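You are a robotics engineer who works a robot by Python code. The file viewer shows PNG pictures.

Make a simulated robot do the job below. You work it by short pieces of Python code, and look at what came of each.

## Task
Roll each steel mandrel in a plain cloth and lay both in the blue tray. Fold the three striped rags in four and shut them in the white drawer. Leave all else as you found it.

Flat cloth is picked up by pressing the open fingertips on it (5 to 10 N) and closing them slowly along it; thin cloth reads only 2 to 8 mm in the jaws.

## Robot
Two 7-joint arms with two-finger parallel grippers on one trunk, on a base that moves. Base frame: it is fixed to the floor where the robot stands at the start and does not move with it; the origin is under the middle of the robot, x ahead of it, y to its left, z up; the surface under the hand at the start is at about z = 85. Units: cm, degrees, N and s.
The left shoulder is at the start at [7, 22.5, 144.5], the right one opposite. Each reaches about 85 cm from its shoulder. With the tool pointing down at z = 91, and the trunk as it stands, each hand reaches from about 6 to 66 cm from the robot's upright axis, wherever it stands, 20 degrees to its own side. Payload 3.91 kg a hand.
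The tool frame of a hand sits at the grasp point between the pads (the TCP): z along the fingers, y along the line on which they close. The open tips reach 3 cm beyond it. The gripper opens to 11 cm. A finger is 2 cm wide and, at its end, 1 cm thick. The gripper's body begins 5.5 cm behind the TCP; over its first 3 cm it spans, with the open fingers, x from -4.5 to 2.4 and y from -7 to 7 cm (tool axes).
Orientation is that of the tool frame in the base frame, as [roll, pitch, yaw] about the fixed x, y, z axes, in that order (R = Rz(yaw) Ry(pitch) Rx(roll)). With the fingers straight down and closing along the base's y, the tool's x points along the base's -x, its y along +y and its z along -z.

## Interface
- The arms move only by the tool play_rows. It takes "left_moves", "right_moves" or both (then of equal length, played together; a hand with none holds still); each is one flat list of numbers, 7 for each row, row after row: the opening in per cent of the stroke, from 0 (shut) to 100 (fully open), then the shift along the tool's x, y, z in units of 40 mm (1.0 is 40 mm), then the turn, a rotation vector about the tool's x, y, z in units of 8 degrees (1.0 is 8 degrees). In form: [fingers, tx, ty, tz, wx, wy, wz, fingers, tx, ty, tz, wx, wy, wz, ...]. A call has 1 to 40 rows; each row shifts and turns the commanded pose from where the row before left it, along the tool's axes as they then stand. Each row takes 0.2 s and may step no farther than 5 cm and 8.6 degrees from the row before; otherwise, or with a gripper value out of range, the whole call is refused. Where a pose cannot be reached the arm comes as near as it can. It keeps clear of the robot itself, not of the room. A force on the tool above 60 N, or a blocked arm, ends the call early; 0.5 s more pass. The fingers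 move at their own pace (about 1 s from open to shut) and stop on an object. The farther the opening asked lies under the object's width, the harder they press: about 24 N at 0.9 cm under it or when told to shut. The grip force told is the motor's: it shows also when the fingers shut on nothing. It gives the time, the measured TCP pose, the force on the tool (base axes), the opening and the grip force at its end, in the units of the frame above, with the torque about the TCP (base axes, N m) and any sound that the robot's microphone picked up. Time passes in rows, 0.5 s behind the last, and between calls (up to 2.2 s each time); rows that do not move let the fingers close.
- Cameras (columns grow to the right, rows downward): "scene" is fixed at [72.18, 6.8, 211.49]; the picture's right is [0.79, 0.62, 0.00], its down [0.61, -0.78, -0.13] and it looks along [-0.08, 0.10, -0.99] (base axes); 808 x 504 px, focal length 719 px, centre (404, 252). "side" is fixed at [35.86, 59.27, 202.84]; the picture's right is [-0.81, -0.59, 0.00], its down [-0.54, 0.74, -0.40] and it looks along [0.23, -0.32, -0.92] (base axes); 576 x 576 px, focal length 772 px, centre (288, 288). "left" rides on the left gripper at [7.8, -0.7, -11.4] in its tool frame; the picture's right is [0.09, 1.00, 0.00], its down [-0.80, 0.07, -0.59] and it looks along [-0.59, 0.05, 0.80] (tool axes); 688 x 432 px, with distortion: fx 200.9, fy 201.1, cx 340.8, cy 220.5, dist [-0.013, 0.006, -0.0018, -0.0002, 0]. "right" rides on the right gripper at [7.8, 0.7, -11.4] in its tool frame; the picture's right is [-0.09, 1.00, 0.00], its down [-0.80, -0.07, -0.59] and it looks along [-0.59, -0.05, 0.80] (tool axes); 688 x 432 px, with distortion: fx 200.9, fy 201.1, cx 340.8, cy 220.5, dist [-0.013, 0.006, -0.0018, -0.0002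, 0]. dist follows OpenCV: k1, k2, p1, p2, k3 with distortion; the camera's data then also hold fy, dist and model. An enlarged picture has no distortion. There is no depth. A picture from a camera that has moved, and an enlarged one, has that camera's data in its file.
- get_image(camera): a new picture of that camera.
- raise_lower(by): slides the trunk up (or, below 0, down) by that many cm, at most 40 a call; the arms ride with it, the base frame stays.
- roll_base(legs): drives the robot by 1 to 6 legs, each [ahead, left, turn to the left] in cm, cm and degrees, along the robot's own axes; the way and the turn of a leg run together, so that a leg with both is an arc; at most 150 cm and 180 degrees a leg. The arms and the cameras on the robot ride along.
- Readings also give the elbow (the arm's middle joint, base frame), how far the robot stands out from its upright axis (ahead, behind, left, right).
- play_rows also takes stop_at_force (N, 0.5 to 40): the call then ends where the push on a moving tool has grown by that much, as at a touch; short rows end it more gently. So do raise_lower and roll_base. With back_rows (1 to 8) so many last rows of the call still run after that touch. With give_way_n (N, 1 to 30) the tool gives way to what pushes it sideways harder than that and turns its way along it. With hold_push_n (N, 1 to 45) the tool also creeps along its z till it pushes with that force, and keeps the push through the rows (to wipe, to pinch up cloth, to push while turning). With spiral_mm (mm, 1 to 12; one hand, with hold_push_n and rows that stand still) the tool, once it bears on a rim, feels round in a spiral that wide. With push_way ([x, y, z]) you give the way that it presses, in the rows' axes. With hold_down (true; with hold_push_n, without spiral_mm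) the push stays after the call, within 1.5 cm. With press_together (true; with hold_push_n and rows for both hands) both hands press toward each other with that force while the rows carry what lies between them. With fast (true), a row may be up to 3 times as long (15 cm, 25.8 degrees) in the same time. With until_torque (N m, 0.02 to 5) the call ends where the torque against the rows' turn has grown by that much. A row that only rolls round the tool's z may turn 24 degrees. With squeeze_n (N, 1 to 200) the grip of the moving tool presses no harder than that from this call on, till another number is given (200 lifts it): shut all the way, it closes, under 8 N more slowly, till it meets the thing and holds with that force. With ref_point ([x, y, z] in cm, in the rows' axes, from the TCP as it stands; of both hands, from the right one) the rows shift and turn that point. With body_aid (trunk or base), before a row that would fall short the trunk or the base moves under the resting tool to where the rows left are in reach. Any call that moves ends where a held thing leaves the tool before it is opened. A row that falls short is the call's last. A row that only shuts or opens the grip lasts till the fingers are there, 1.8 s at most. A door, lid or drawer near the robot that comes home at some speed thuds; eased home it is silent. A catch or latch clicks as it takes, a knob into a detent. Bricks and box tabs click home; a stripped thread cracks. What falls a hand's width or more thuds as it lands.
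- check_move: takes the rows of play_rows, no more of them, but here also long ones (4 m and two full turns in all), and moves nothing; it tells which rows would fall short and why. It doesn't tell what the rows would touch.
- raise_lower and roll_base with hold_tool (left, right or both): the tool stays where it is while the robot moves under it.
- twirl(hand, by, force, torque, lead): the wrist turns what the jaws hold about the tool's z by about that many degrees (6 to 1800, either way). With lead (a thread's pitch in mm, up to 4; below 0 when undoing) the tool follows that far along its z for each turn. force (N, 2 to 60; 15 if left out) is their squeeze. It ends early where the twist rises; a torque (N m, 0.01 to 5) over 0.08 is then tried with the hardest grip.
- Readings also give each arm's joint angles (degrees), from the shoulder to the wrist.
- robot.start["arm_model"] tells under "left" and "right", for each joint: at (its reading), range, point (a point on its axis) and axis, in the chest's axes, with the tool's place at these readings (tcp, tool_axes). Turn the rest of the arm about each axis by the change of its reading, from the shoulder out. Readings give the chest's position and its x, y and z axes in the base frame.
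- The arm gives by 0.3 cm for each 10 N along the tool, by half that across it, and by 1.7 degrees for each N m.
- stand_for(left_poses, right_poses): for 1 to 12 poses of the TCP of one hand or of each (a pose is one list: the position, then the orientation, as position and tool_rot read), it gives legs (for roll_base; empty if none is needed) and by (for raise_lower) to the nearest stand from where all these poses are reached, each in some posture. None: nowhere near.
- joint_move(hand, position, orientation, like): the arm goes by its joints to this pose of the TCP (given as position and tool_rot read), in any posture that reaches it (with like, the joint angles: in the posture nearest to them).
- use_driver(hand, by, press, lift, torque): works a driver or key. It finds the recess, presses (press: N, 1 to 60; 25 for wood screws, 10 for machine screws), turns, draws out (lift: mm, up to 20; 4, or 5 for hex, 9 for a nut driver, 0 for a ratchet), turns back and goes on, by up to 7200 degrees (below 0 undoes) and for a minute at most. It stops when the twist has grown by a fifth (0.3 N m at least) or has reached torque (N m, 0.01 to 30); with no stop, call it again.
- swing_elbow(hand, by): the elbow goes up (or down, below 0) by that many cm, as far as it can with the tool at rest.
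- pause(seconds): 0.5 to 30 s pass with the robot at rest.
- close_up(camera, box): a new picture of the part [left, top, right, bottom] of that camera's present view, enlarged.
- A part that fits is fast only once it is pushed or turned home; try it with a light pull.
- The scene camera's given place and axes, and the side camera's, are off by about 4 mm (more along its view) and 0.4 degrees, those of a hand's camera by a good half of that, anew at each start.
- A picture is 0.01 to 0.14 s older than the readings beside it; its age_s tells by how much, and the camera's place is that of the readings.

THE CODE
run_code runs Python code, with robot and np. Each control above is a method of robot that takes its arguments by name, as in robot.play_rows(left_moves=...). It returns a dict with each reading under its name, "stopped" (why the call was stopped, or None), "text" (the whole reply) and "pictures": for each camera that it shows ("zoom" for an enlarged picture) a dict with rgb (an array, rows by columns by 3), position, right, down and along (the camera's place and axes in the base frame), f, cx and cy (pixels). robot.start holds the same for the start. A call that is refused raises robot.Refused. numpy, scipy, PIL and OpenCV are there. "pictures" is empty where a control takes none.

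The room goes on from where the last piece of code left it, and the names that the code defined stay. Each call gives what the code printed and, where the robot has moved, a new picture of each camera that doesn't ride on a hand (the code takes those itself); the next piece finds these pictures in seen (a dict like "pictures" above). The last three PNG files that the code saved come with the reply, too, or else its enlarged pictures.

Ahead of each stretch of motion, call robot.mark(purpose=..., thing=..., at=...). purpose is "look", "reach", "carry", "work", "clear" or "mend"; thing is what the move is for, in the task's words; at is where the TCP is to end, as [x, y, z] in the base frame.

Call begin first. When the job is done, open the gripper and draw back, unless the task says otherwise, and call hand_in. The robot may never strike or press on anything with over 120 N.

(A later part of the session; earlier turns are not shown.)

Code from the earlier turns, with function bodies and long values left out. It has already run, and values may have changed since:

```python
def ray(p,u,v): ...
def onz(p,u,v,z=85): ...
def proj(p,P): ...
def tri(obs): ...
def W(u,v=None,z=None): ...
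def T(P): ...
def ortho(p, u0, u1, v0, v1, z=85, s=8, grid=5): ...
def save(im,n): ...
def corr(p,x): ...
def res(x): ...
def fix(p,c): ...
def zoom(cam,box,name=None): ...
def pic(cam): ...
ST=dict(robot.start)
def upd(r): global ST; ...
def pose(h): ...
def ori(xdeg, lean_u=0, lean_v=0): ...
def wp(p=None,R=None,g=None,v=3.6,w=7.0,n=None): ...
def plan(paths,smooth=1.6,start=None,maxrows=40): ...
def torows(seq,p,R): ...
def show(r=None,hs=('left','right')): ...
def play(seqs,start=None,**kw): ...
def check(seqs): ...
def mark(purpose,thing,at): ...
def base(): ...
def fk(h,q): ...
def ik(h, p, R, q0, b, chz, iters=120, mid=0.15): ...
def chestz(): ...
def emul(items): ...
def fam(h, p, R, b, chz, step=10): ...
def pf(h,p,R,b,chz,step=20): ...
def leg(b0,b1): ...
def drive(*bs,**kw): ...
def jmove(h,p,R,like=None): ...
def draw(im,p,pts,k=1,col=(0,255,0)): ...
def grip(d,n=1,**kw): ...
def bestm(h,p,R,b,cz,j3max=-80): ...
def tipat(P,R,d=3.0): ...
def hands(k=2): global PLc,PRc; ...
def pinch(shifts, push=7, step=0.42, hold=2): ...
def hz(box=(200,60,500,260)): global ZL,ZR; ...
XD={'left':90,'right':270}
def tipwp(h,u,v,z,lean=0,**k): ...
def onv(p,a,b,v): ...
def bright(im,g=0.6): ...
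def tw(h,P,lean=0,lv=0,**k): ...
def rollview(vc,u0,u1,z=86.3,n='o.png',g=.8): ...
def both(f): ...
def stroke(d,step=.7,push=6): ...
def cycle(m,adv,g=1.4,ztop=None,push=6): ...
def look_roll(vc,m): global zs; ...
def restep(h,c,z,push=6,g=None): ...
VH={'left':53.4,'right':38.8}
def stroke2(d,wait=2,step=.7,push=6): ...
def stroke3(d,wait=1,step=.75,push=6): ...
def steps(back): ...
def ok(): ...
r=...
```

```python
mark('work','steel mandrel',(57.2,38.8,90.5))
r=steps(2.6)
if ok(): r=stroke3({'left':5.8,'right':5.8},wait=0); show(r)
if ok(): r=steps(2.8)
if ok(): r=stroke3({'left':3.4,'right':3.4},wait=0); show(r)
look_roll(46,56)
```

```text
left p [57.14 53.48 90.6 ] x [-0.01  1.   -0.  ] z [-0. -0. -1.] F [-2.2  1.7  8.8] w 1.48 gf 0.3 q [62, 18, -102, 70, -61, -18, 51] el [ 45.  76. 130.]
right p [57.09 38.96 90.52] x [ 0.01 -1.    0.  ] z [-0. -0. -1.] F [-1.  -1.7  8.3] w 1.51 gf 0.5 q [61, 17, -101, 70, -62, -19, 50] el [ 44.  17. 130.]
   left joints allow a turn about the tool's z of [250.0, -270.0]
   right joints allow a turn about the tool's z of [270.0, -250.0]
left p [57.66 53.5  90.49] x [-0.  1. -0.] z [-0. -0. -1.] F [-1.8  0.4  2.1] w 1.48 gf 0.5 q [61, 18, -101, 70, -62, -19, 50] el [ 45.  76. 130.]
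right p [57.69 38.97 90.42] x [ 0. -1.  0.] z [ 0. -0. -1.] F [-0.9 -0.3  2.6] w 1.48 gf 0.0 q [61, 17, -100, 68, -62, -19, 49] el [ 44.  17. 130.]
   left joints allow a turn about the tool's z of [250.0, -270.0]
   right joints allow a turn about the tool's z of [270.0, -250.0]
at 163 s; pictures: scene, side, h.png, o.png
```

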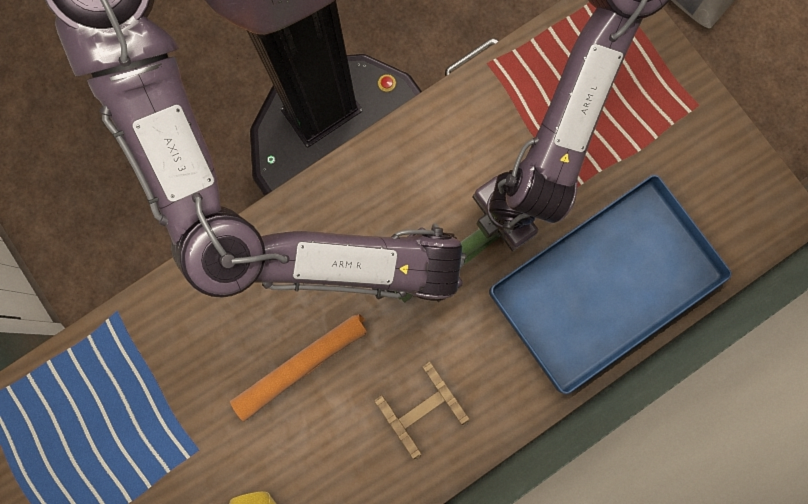

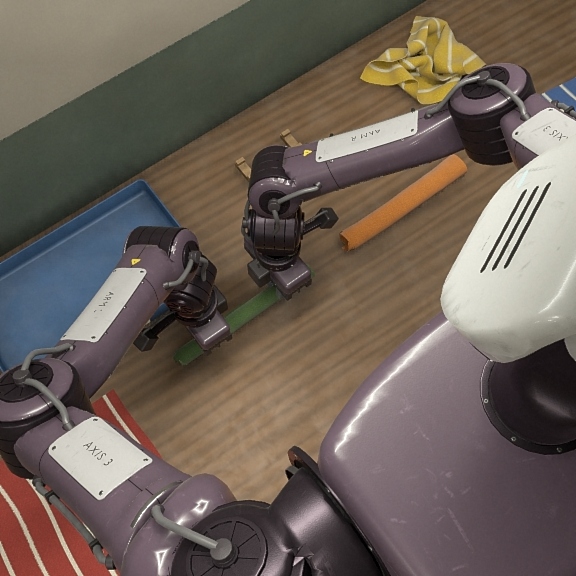

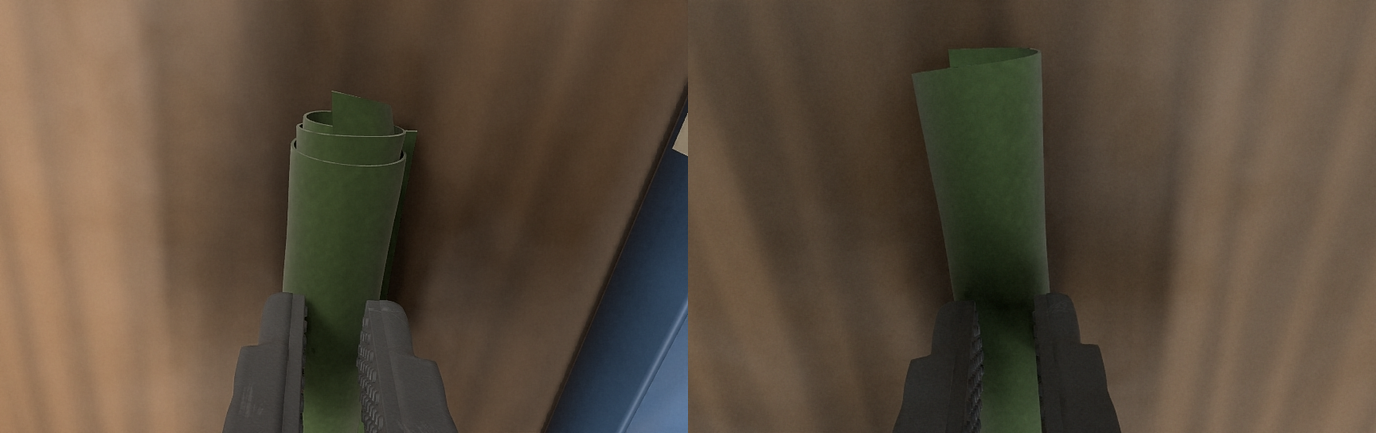

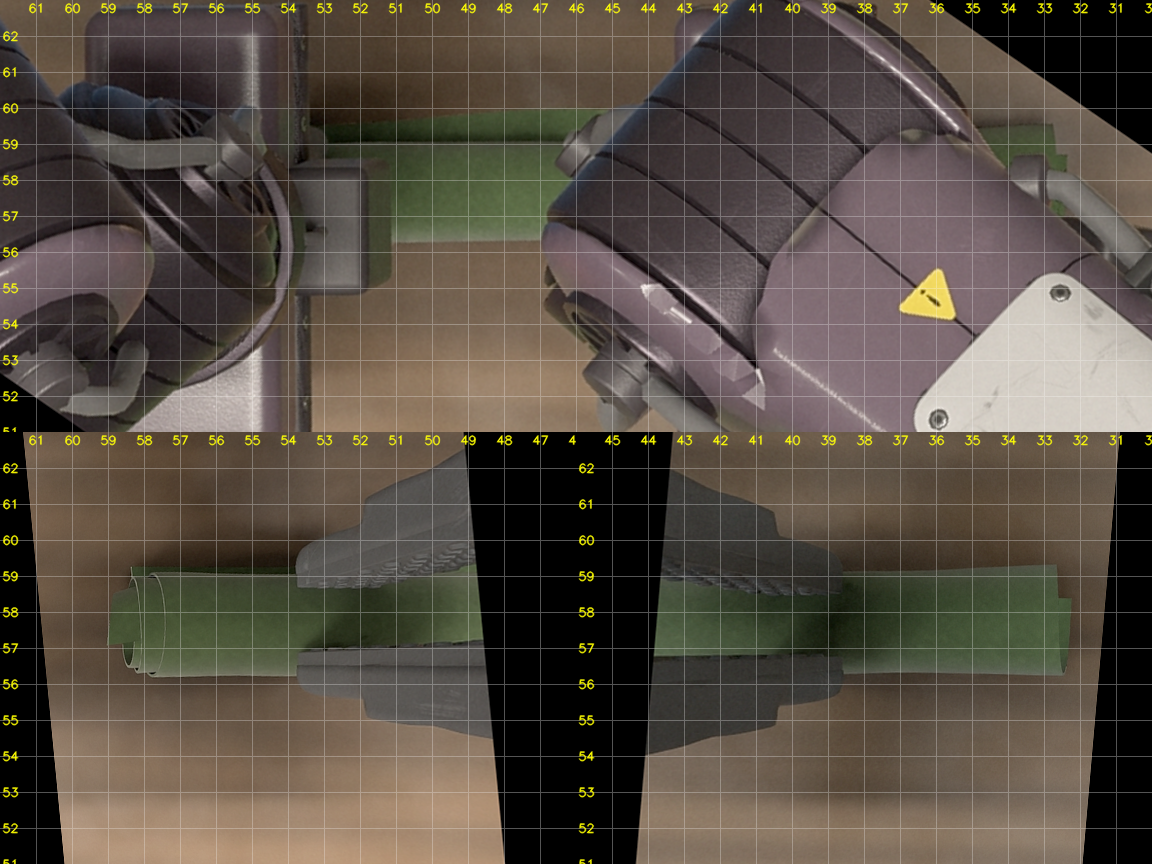

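```python
s=plan({'left':[wp(pose('left')[0]+[0,0,.7],v=.35),wp((57.65,53,93),v=1.5),wp((57.65,49,93.5),ori(90),g=4.6),wp((57.65,46.1,92.5))],
        'right':[wp(pose('right')[0]+[0,0,.7],v=.35),wp((57.7,38,93.3),v=1.5),wp((58.1,15,94),ori(270),g=5.4),wp((58.15,11.8,92.5))]},smooth=1.2)
t=check(s)['text']; print(t,len(s['left']))
if t.startswith('every'):
    mark('reach','steel mandrel',(57.65,46.1,92.5)); r=play(s); show(r); hz((240,20,460,250))
    save(bright(np.hstack([ortho(ZL,52,64,44,62,z=86.3,s=36,grid=1),ortho(ZR,52,64,-4,14,z=86.3,s=36,grid=1)]),.8),'o.png')
```

```text
every row is in reach 13
left p [57.67 46.1  92.42] x [-0.  1.  0.] z [ 0.  0. -1.] F [-0.8 -0.2  0.3] w 4.61 gf 0.1 q [62, 7, -98, 63, -66, -20, 54] el [ 46.  70. 130.]
right p [58.16 11.76 92.45] x [ 0.01 -1.   -0.  ] z [ 0.  0. -1.] F [ 0.  -0.7  0.2] w 5.39 gf 0.1 q [64, 52, -101, 77, -55, -9, 23] el [ 37.   1. 135.]
   left joints allow a turn about the tool's z of [260.0, -240.0]
   right joints allow a turn about the tool's z of [160.0, -210.0]
at 166 s; pictures: scene, side, h.png, o.png
```

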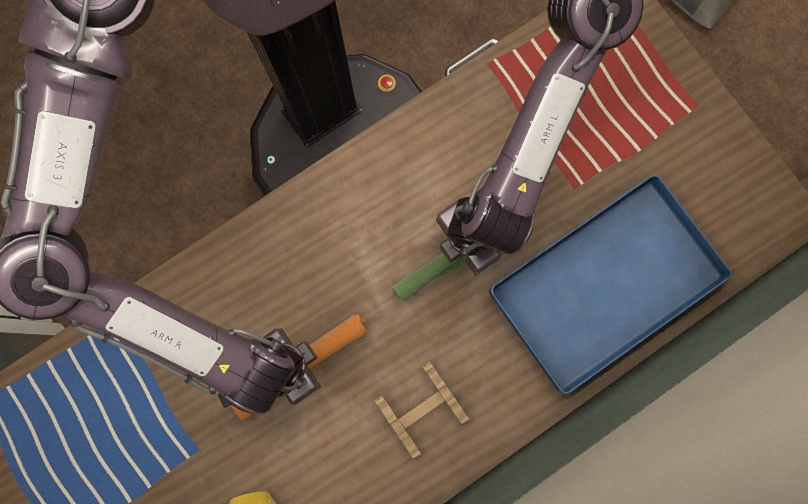

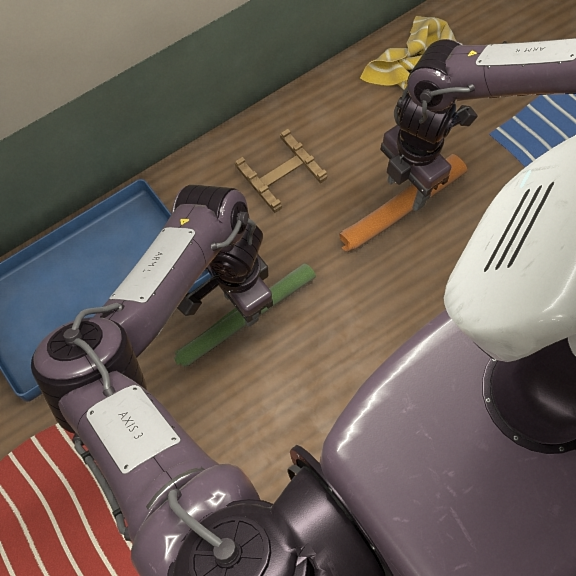

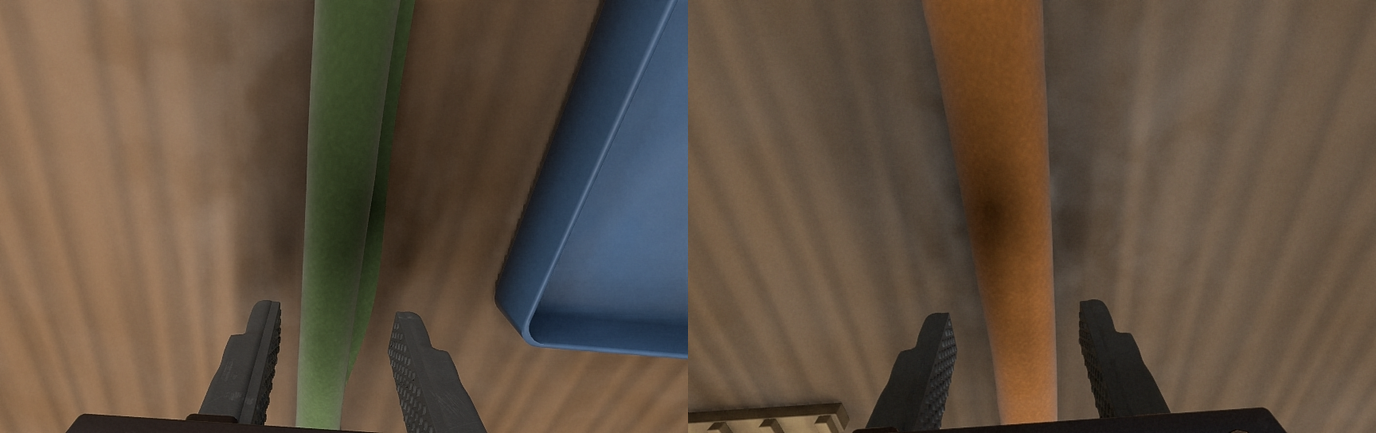

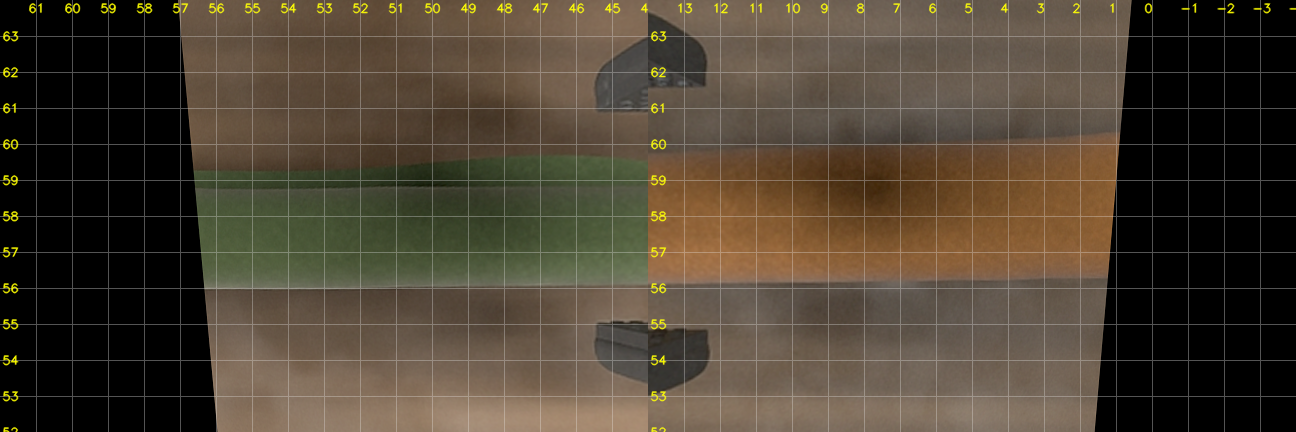

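```python
mark('reach','steel mandrel',(57.45,46.1,88.7))
r=play(plan({'left':[wp((57.45,46.1,88.7),v=1.3)],'right':[wp((58.05,11.8,88.7),v=1.3)]},smooth=1.2))
r=grip({'left':0,'right':0}); show(r)
if all(2.2<ST[h+'_gripper_width']<3.3 for h in XD):
    mark('carry','steel mandrel',(60,46.1,97))
    s=plan({'left':[wp((57.9,46.1,91.5),v=1.2),wp((60,46.1,97),v=2.5)],'right':[wp((58.5,11.8,91.5),v=1.2),wp((56,12.5,97),v=2.5)]})
    r=play(s); show(r); hz((200,0,500,260))
```

```text
left p [57.44 46.11 88.71] x [-0.  1.  0.] z [ 0.  0. -1.] F [ 0.5 -0.   0.7] w 2.46 gf 24.0 q [58, 4, -100, 56, -61, -19, 50] el [ 45.  69. 129.]
right p [58.05 11.79 88.78] x [ 0. -1.  0.] z [ 0.  0. -1.] F [ 1.5  0.  -0.4] w 2.44 gf 24.2 q [61, 48, -103, 71, -50, -8, 22] el [ 37.   2. 134.]
   left_mean force [0.88, -0.05, 0.98]
   right_mean force [0.84, -0.54, -0.74]
   left joints allow a turn about the tool's z of [250.0, -240.0]
   right joints allow a turn about the tool's z of [340.0, -210.0]
left p [60.01 46.16 97.06] x [-0.  1.  0.] z [ 0.  0. -1.] F [-0.2  0.3 -4.4] w 2.46 gf 24.1 q [67, 8, -96, 65, -72, -18, 56] el [ 47.  70. 132.]
right p [55.95 12.52 96.97] x [ 0. -1.  0.] z [ 0.  0. -1.] F [ 0.3 -1.1 -6.8] w 2.44 gf 24.0 q [67, 59, -100, 90, -60, -12, 28] el [ 35.  -1. 138.]
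   left joints allow a turn about the tool's z of [260.0, -130.0]
   right joints allow a turn about the tool's z of [150.0, -210.0]
at 173 s; pictures: scene, side, h.png
```

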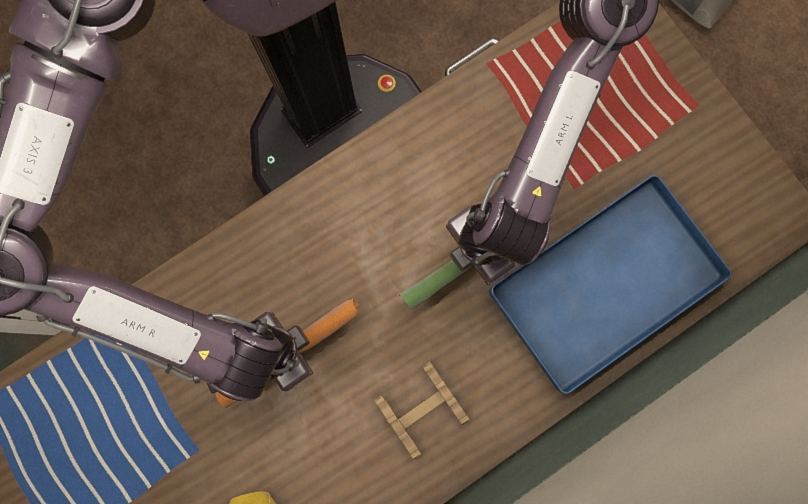

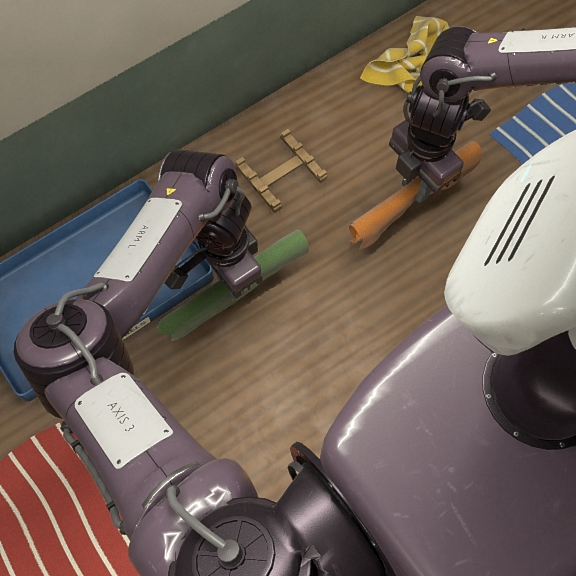

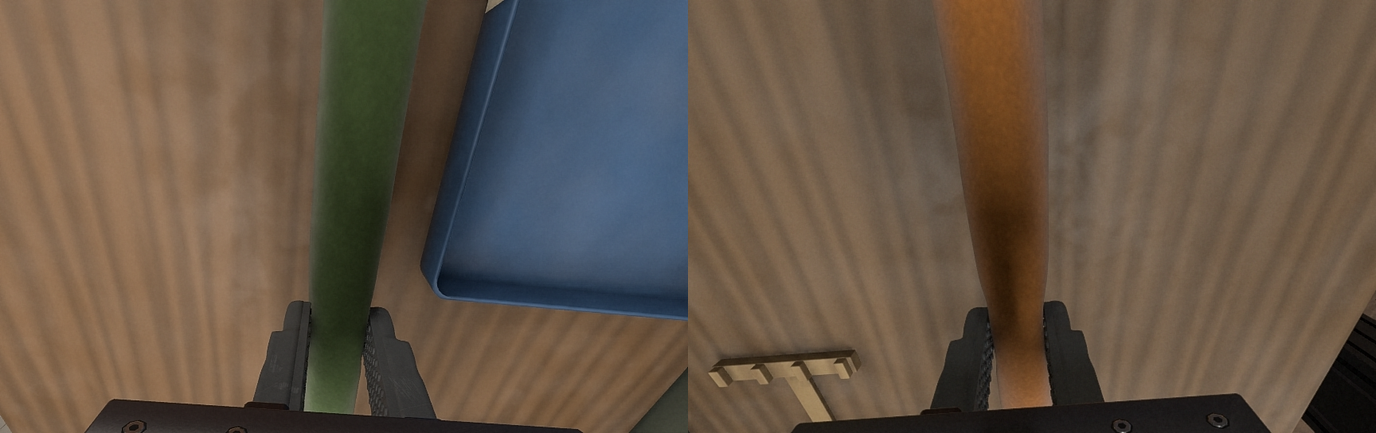

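```python
mark('carry','steel mandrel',(77.5,64,89))
r=drive((23,62,0)); show(r)
def laypath(h,u,v,lean0=-8,lean1=0,zf=89.0):
    Ra=ori(XD[h],lean0); Rb=ori(XD[h],lean1)
    c=lambda P,R: np.array(P,float)-2.35*R.as_matrix()[:,2]
    return [wp(c((u+2.4,v,92.5),Ra),Ra),wp(c((u+2.2,v,89.2),Ra),Ra,v=1.6),wp(c((u+.6,v,zf-2.35+.9),Rb),Rb,v=.9),wp(c((u,v,zf-2.35),Rb),Rb,v=.6)]
s=plan({'left':laypath('left',77.5,64.2,-10,-4,89.2)}); print(check(s)['text'])
print(emul({'right':[(w['p'],w['R'],base(),chestz()) for w in laypath('right',71,64.2,-6,0)]}))
hands()
```

```text
base [22.84 61.46 -0.1 ] stands out [56.0, 26.0, 31.0, 54.0] None
left p [70.79 61.83 97.  ] x [-0.  1.  0.] z [-0.  0. -1.] F [-0.5 -0.5 -3.1] w 2.46 gf 23.9 q [67, 8, -96, 65, -72, -18, 56] el [ 57.  86. 132.]
right p [66.96 28.22 96.95] x [ 0.01 -1.    0.  ] z [ 0.  0. -1.] F [ 2.5  0.1 -6.1] w 2.44 gf 23.9 q [67, 59, -100, 90, -60, -12, 28] el [ 46.  14. 138.]
every row is in reach
right hand would fall short: row 1, 2, 3, 4 (row 1: the arm would meet the other arm; short by 10.4 cm and 1.0 degrees; the last pose is in reach with the trunk moved by -45.0 cm; with body_aid the robot looks for a place from which the rows are in reach)
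at 180 s; pictures: scene, side, l.png, r.png
```

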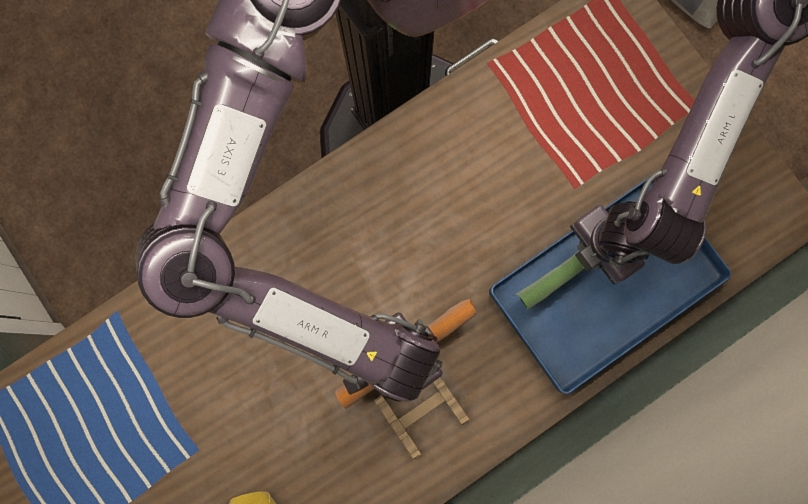

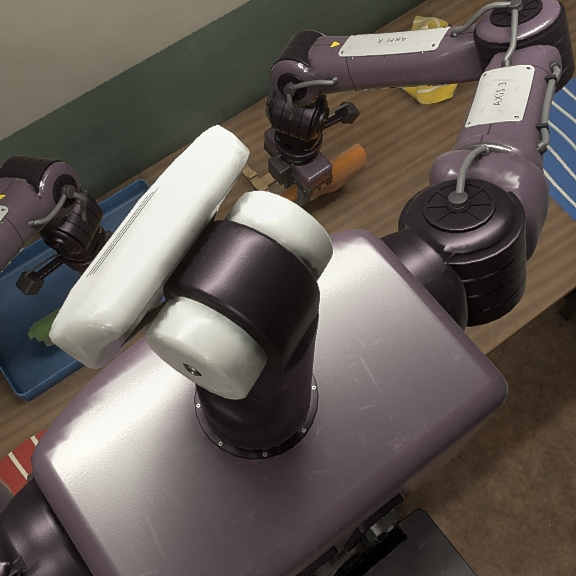

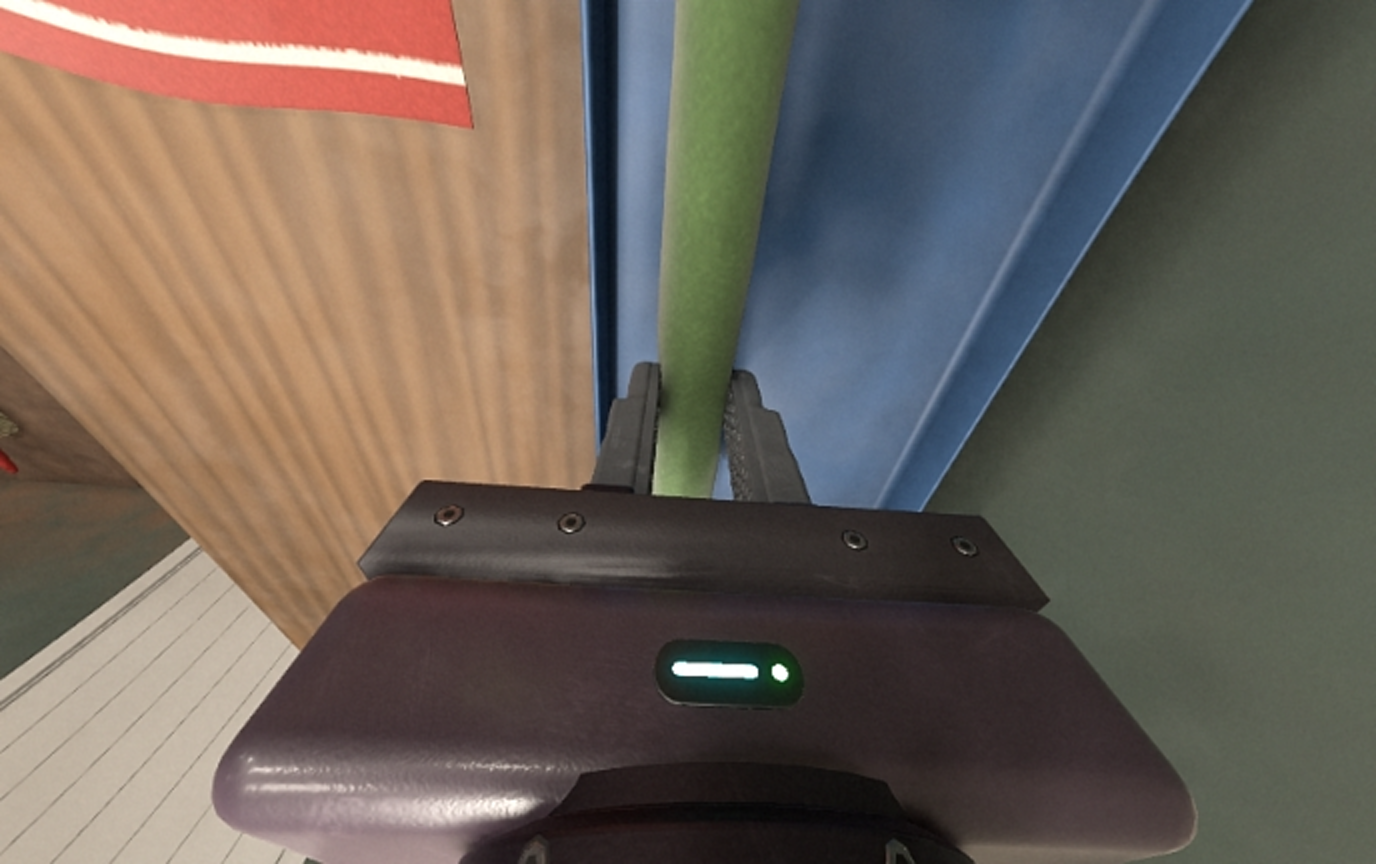

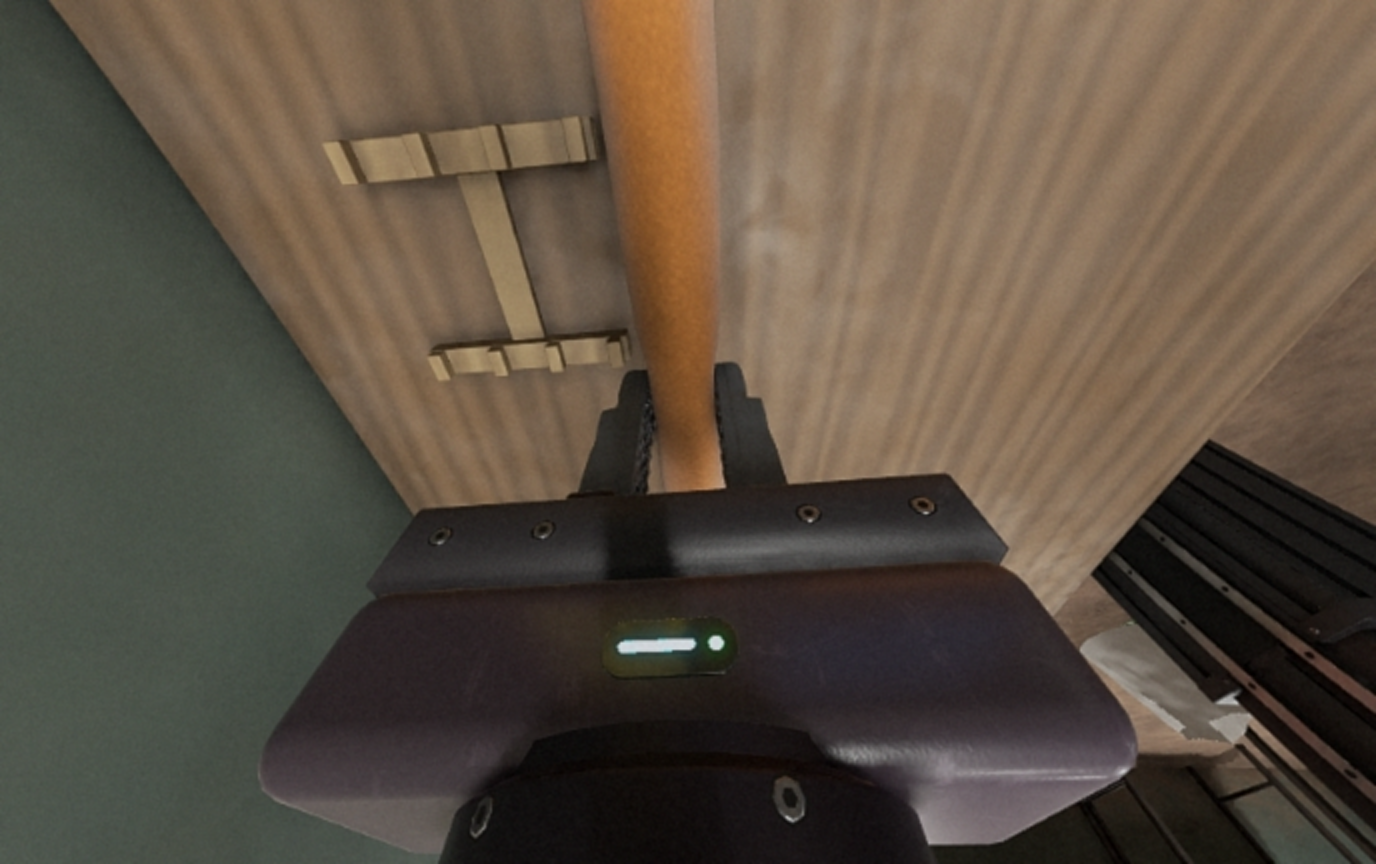

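```python
def laypath(h,u,v,lean0=-8,lean1=0,zf=89.0,back=3.3):
    Ra=ori(XD[h],lean0); Rb=ori(XD[h],lean1)
    c=lambda P,R: np.array(P,float)-2.35*R.as_matrix()[:,2]
    return [wp(c((u+back,v,92.5),Ra),Ra),wp(c((u+back,v,89.3),Ra),Ra,v=1.6),wp(c((u+1.0,v,zf-2.35+.9),Rb),Rb,v=.9),wp(c((u,v,zf-2.35),Rb),Rb,v=.6)]
s=plan({'left':laypath('left',77.3,64.2,-12,-4,89.15)},smooth=1.2); t=check(s)['text']; print(t)
if t.startswith('every'):
    mark('carry','steel mandrel',s['left'][-1][0]); r=play(s); show(r,['left'])
    f=T(ST['left_ft_force'])[2]
    if f<-1.5:
        r=play(plan({'left':[wp(pose('left')[0]+[0,0,-.3],n=2)]},smooth=.01),stop_at_force=5); show(r,['left'])
    ZL=zoom('left',(200,0,500,260),'z1.png'); zs=zoom('scene',[480,170,740,400],'z2.png')
```

```text
every row is in reach
left p [77.12 64.17 89.21] x [-0.  1.  0.] z [ 0.07  0.   -1.  ] F [ 0.3 -0.9 -2.8] w 2.46 gf 24.3 q [61, -2, -100, 35, -57, -12, 36] el [ 56.  81. 130.]
   left joints allow a turn about the tool's z of [240.0, -230.0]
left p [77.18 64.1  89.07] x [-0.  1.  0.] z [ 0.07  0.   -1.  ] F [-0.3 -0.5  0.9] w 2.46 gf 24.1 q [61, -3, -100, 34, -57, -12, 36] el [ 56.  81. 130.]
   left joints allow a turn about the tool's z of [240.0, -230.0]
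at 184 s; pictures: scene, side, z1.png, z2.png
```

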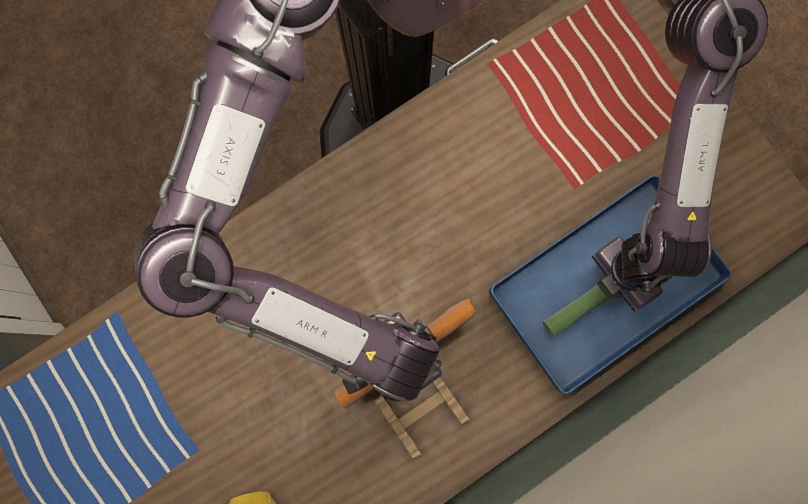

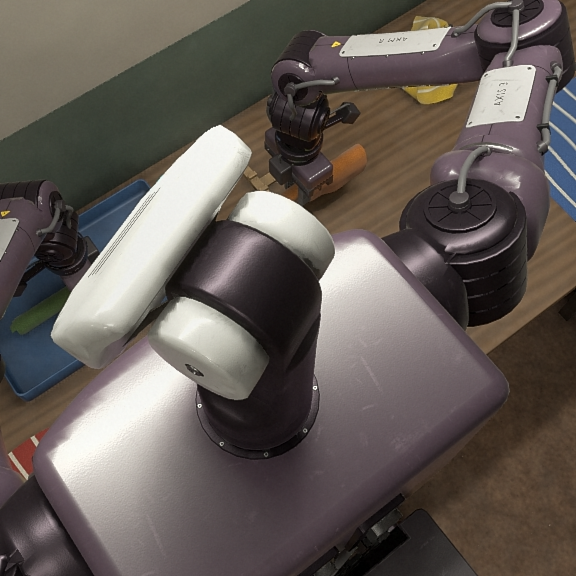

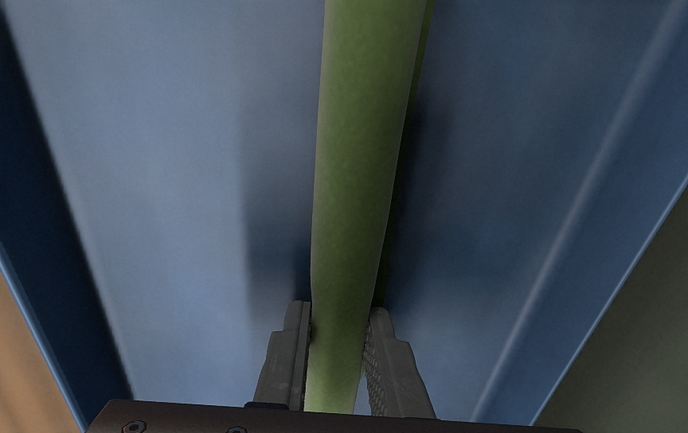

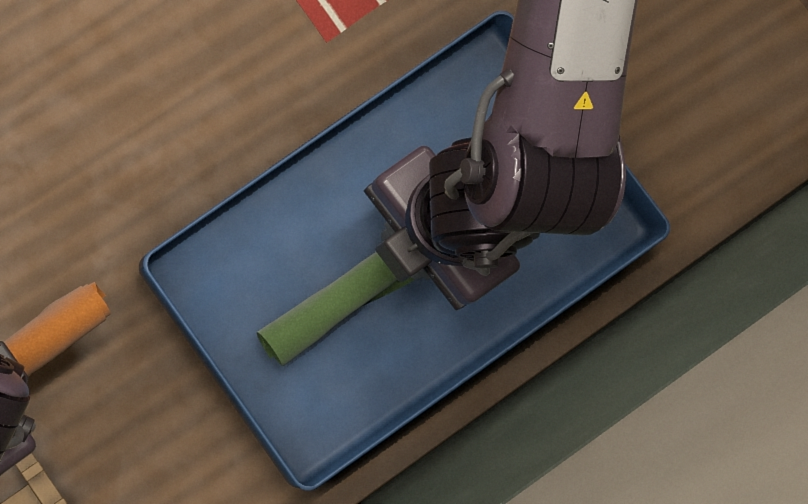

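```python
p=pose('left')[0]
mark('clear','steel mandrel',(70,88,97))
r=play(plan({'left':[wp(g=3.0,n=2),wp(g=3.8,n=3),wp(p+[-.2,0,4],v=1.3)]},smooth=1.0))
lp=laypath('right',71.0,64.2,-8,0,89.15,back=3.0)
s=plan({'left':[wp((75,70,96),ori(90)),wp((70,89,97),g=2.6)],'right':[wp((68,36,97)),lp[0]|dict(p=lp[0]['p']+[0,0,.8])]})
t=check(s)['text']; print(t)
if t.startswith('every'):
    mark('carry','steel mandrel',s['right'][-1][0]); r=play(s); show(r)
    ZR=zoom('right',(200,0,500,260),'z1.png'); zs=zoom('scene',[480,170,740,400],'z2.png')
```

```text
every row is in reach
left p [70.01 89.09 96.81] x [0. 1. 0.] z [-0.  0. -1.] F [ 1.3 -0.4  1.5] w 2.67 gf 0.1 q [66, 48, -95, 84, -65, -14, 33] el [ 49. 105. 136.]
right p [73.73 64.2  95.48] x [ 0. -1. -0.] z [ 0.14  0.   -0.99] F [ 0.7  1.  -6.5] w 2.44 gf 24.0 q [65, 2, -96, 58, -65, -24, 52] el [ 57.  40. 132.]
   left joints allow a turn about the tool's z of [220.0, -150.0]
   right joints allow a turn about the tool's z of [230.0, -260.0]
at 191 s; pictures: scene, side, z1.png, z2.png
```

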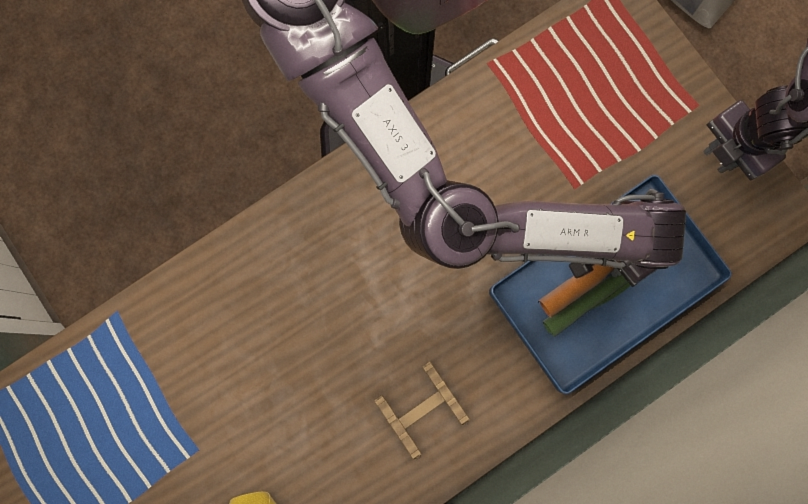

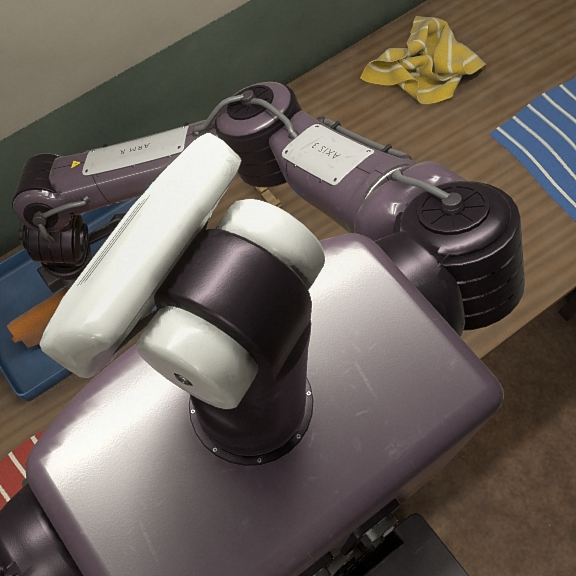

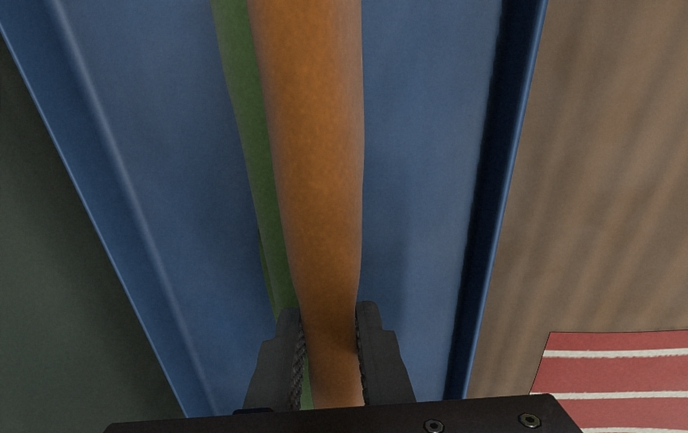

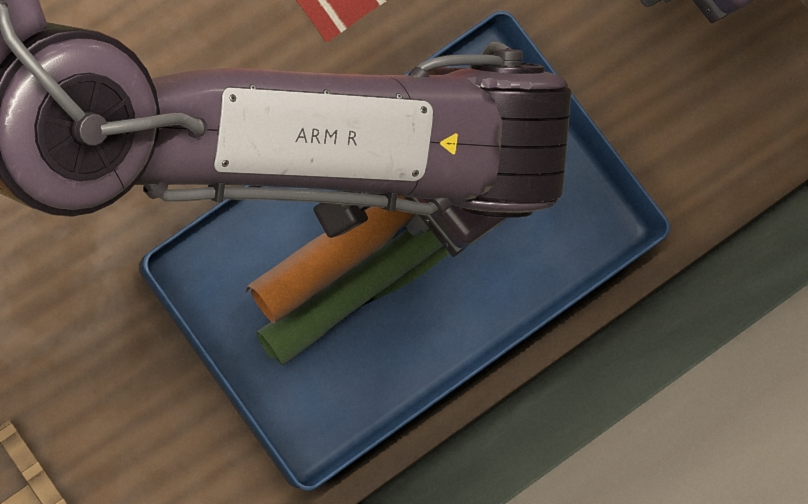

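```python
lp=laypath('right',71.0,64.2,-8,0,89.05,back=3.0)
s=plan({'right':lp[1:]},smooth=1.2); t=check(s)['text']; print(t)
if t.startswith('every'):
    mark('carry','steel mandrel',s['right'][-1][0]); r=play(s); show(r,['right'])
    if T(ST['right_ft_force'])[2]<-3.5:
        r=play(plan({'right':[wp(pose('right')[0]+[0,0,-.2],n=2)]},smooth=.01),stop_at_force=5); show(r,['right'])
    ZR=zoom('right',(200,0,500,260),'z1.png'); zs=zoom('scene',[480,170,740,400],'z2.png')
```

```text
every row is in reach
right p [71.03 64.29 89.21] x [ 0. -1.  0.] z [ 0.01 -0.   -1.  ] F [ 2.4  1.1 -2. ] w 2.44 gf 23.9 q [58, -5, -98, 41, -62, -18, 44] el [ 55.  44. 129.]
   right joints allow a turn about the tool's z of [200.0, -250.0]
at 193 s; pictures: scene, side, z1.png, z2.png
```

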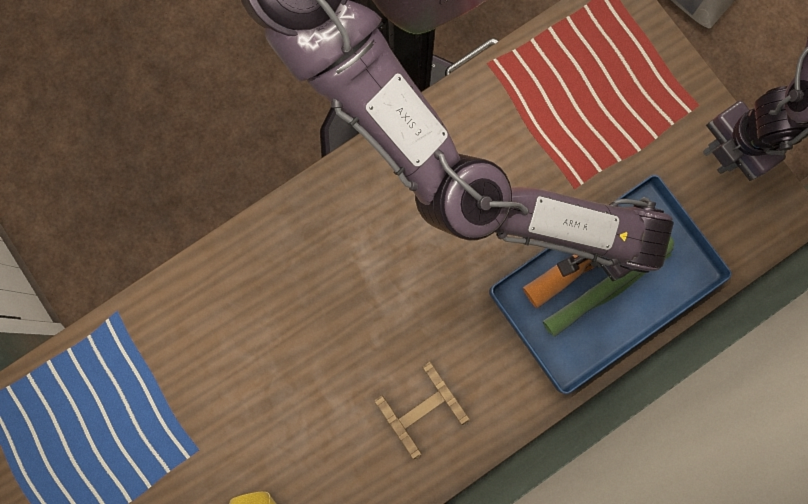

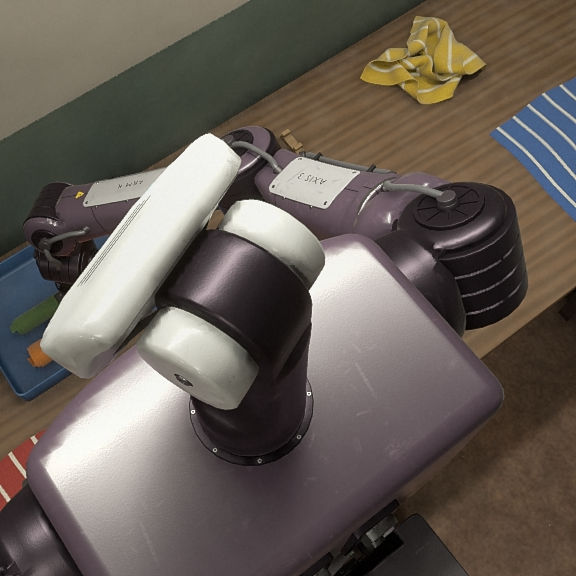

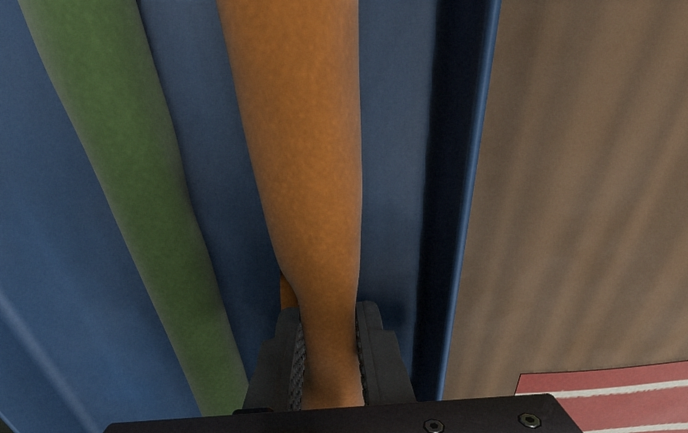

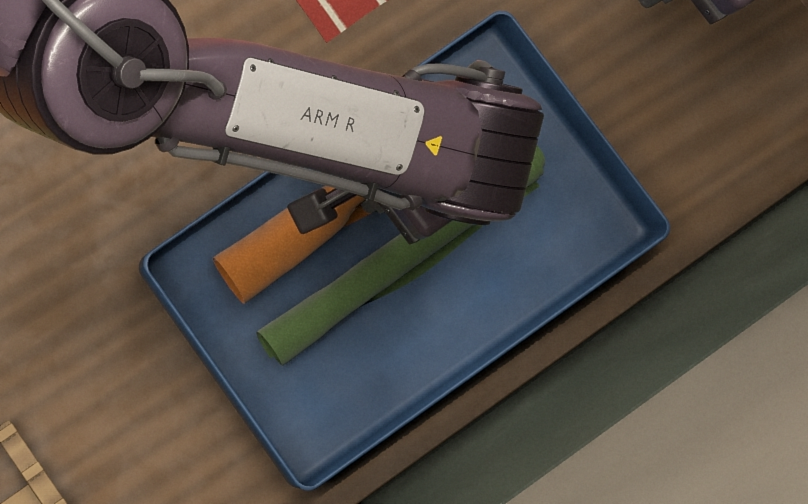

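```python
p=pose('right')[0]
mark('clear','steel mandrel',(70,56,97))
r=play(plan({'right':[wp(g=3.1,n=2),wp(g=4.2,n=3),wp(p+[0,0,4.5],v=1.3),wp((70,56,97),g=2.6)]},smooth=1.2)); show(r,['right'])
mark('reach','red striped rag',(58,72,92))
r=drive((9,79,0)); show(r)
zs=zoom('scene',[480,170,740,400],'z2.png'); PLc=pic('left');PRc=pic('right')
save(np.hstack([ortho(PLc,28,68,82,104,z=85.1,s=24,grid=1),ortho(PRc,28,68,62,84,z=85.1,s=24,grid=1)]),'o.png')
```

```text
right p [69.95 55.88 96.87] x [ 0.   -1.    0.01] z [ 0.01 -0.01 -1.  ] F [ 0.   0.2 -0.5] w 2.64 gf 0.0 q [65, 18, -94, 74, -72, -20, 54] el [ 56.  32. 132.]
   right joints allow a turn about the tool's z of [130.0, -250.0]
base [ 8.83 78.85  0.1 ] stands out [55.0, 26.0, 51.0, 36.0] None
left p [ 55.89 106.71  96.82] x [0. 1. 0.] z [ 0. -0. -1.] F [-1.4 -0.2  0.7] w 2.67 gf 0.1 q [66, 48, -95, 84, -65, -14, 33] el [ 35. 123. 136.]
right p [55.82 73.49 96.91] x [-0.   -1.    0.01] z [ 0.01 -0.01 -1.  ] F [-0.2  2.   0. ] w 2.64 gf 0.0 q [65, 18, -94, 74, -72, -20, 54] el [ 42.  49. 132.]
at 200 s; pictures: scene, side, z2.png, o.png
```

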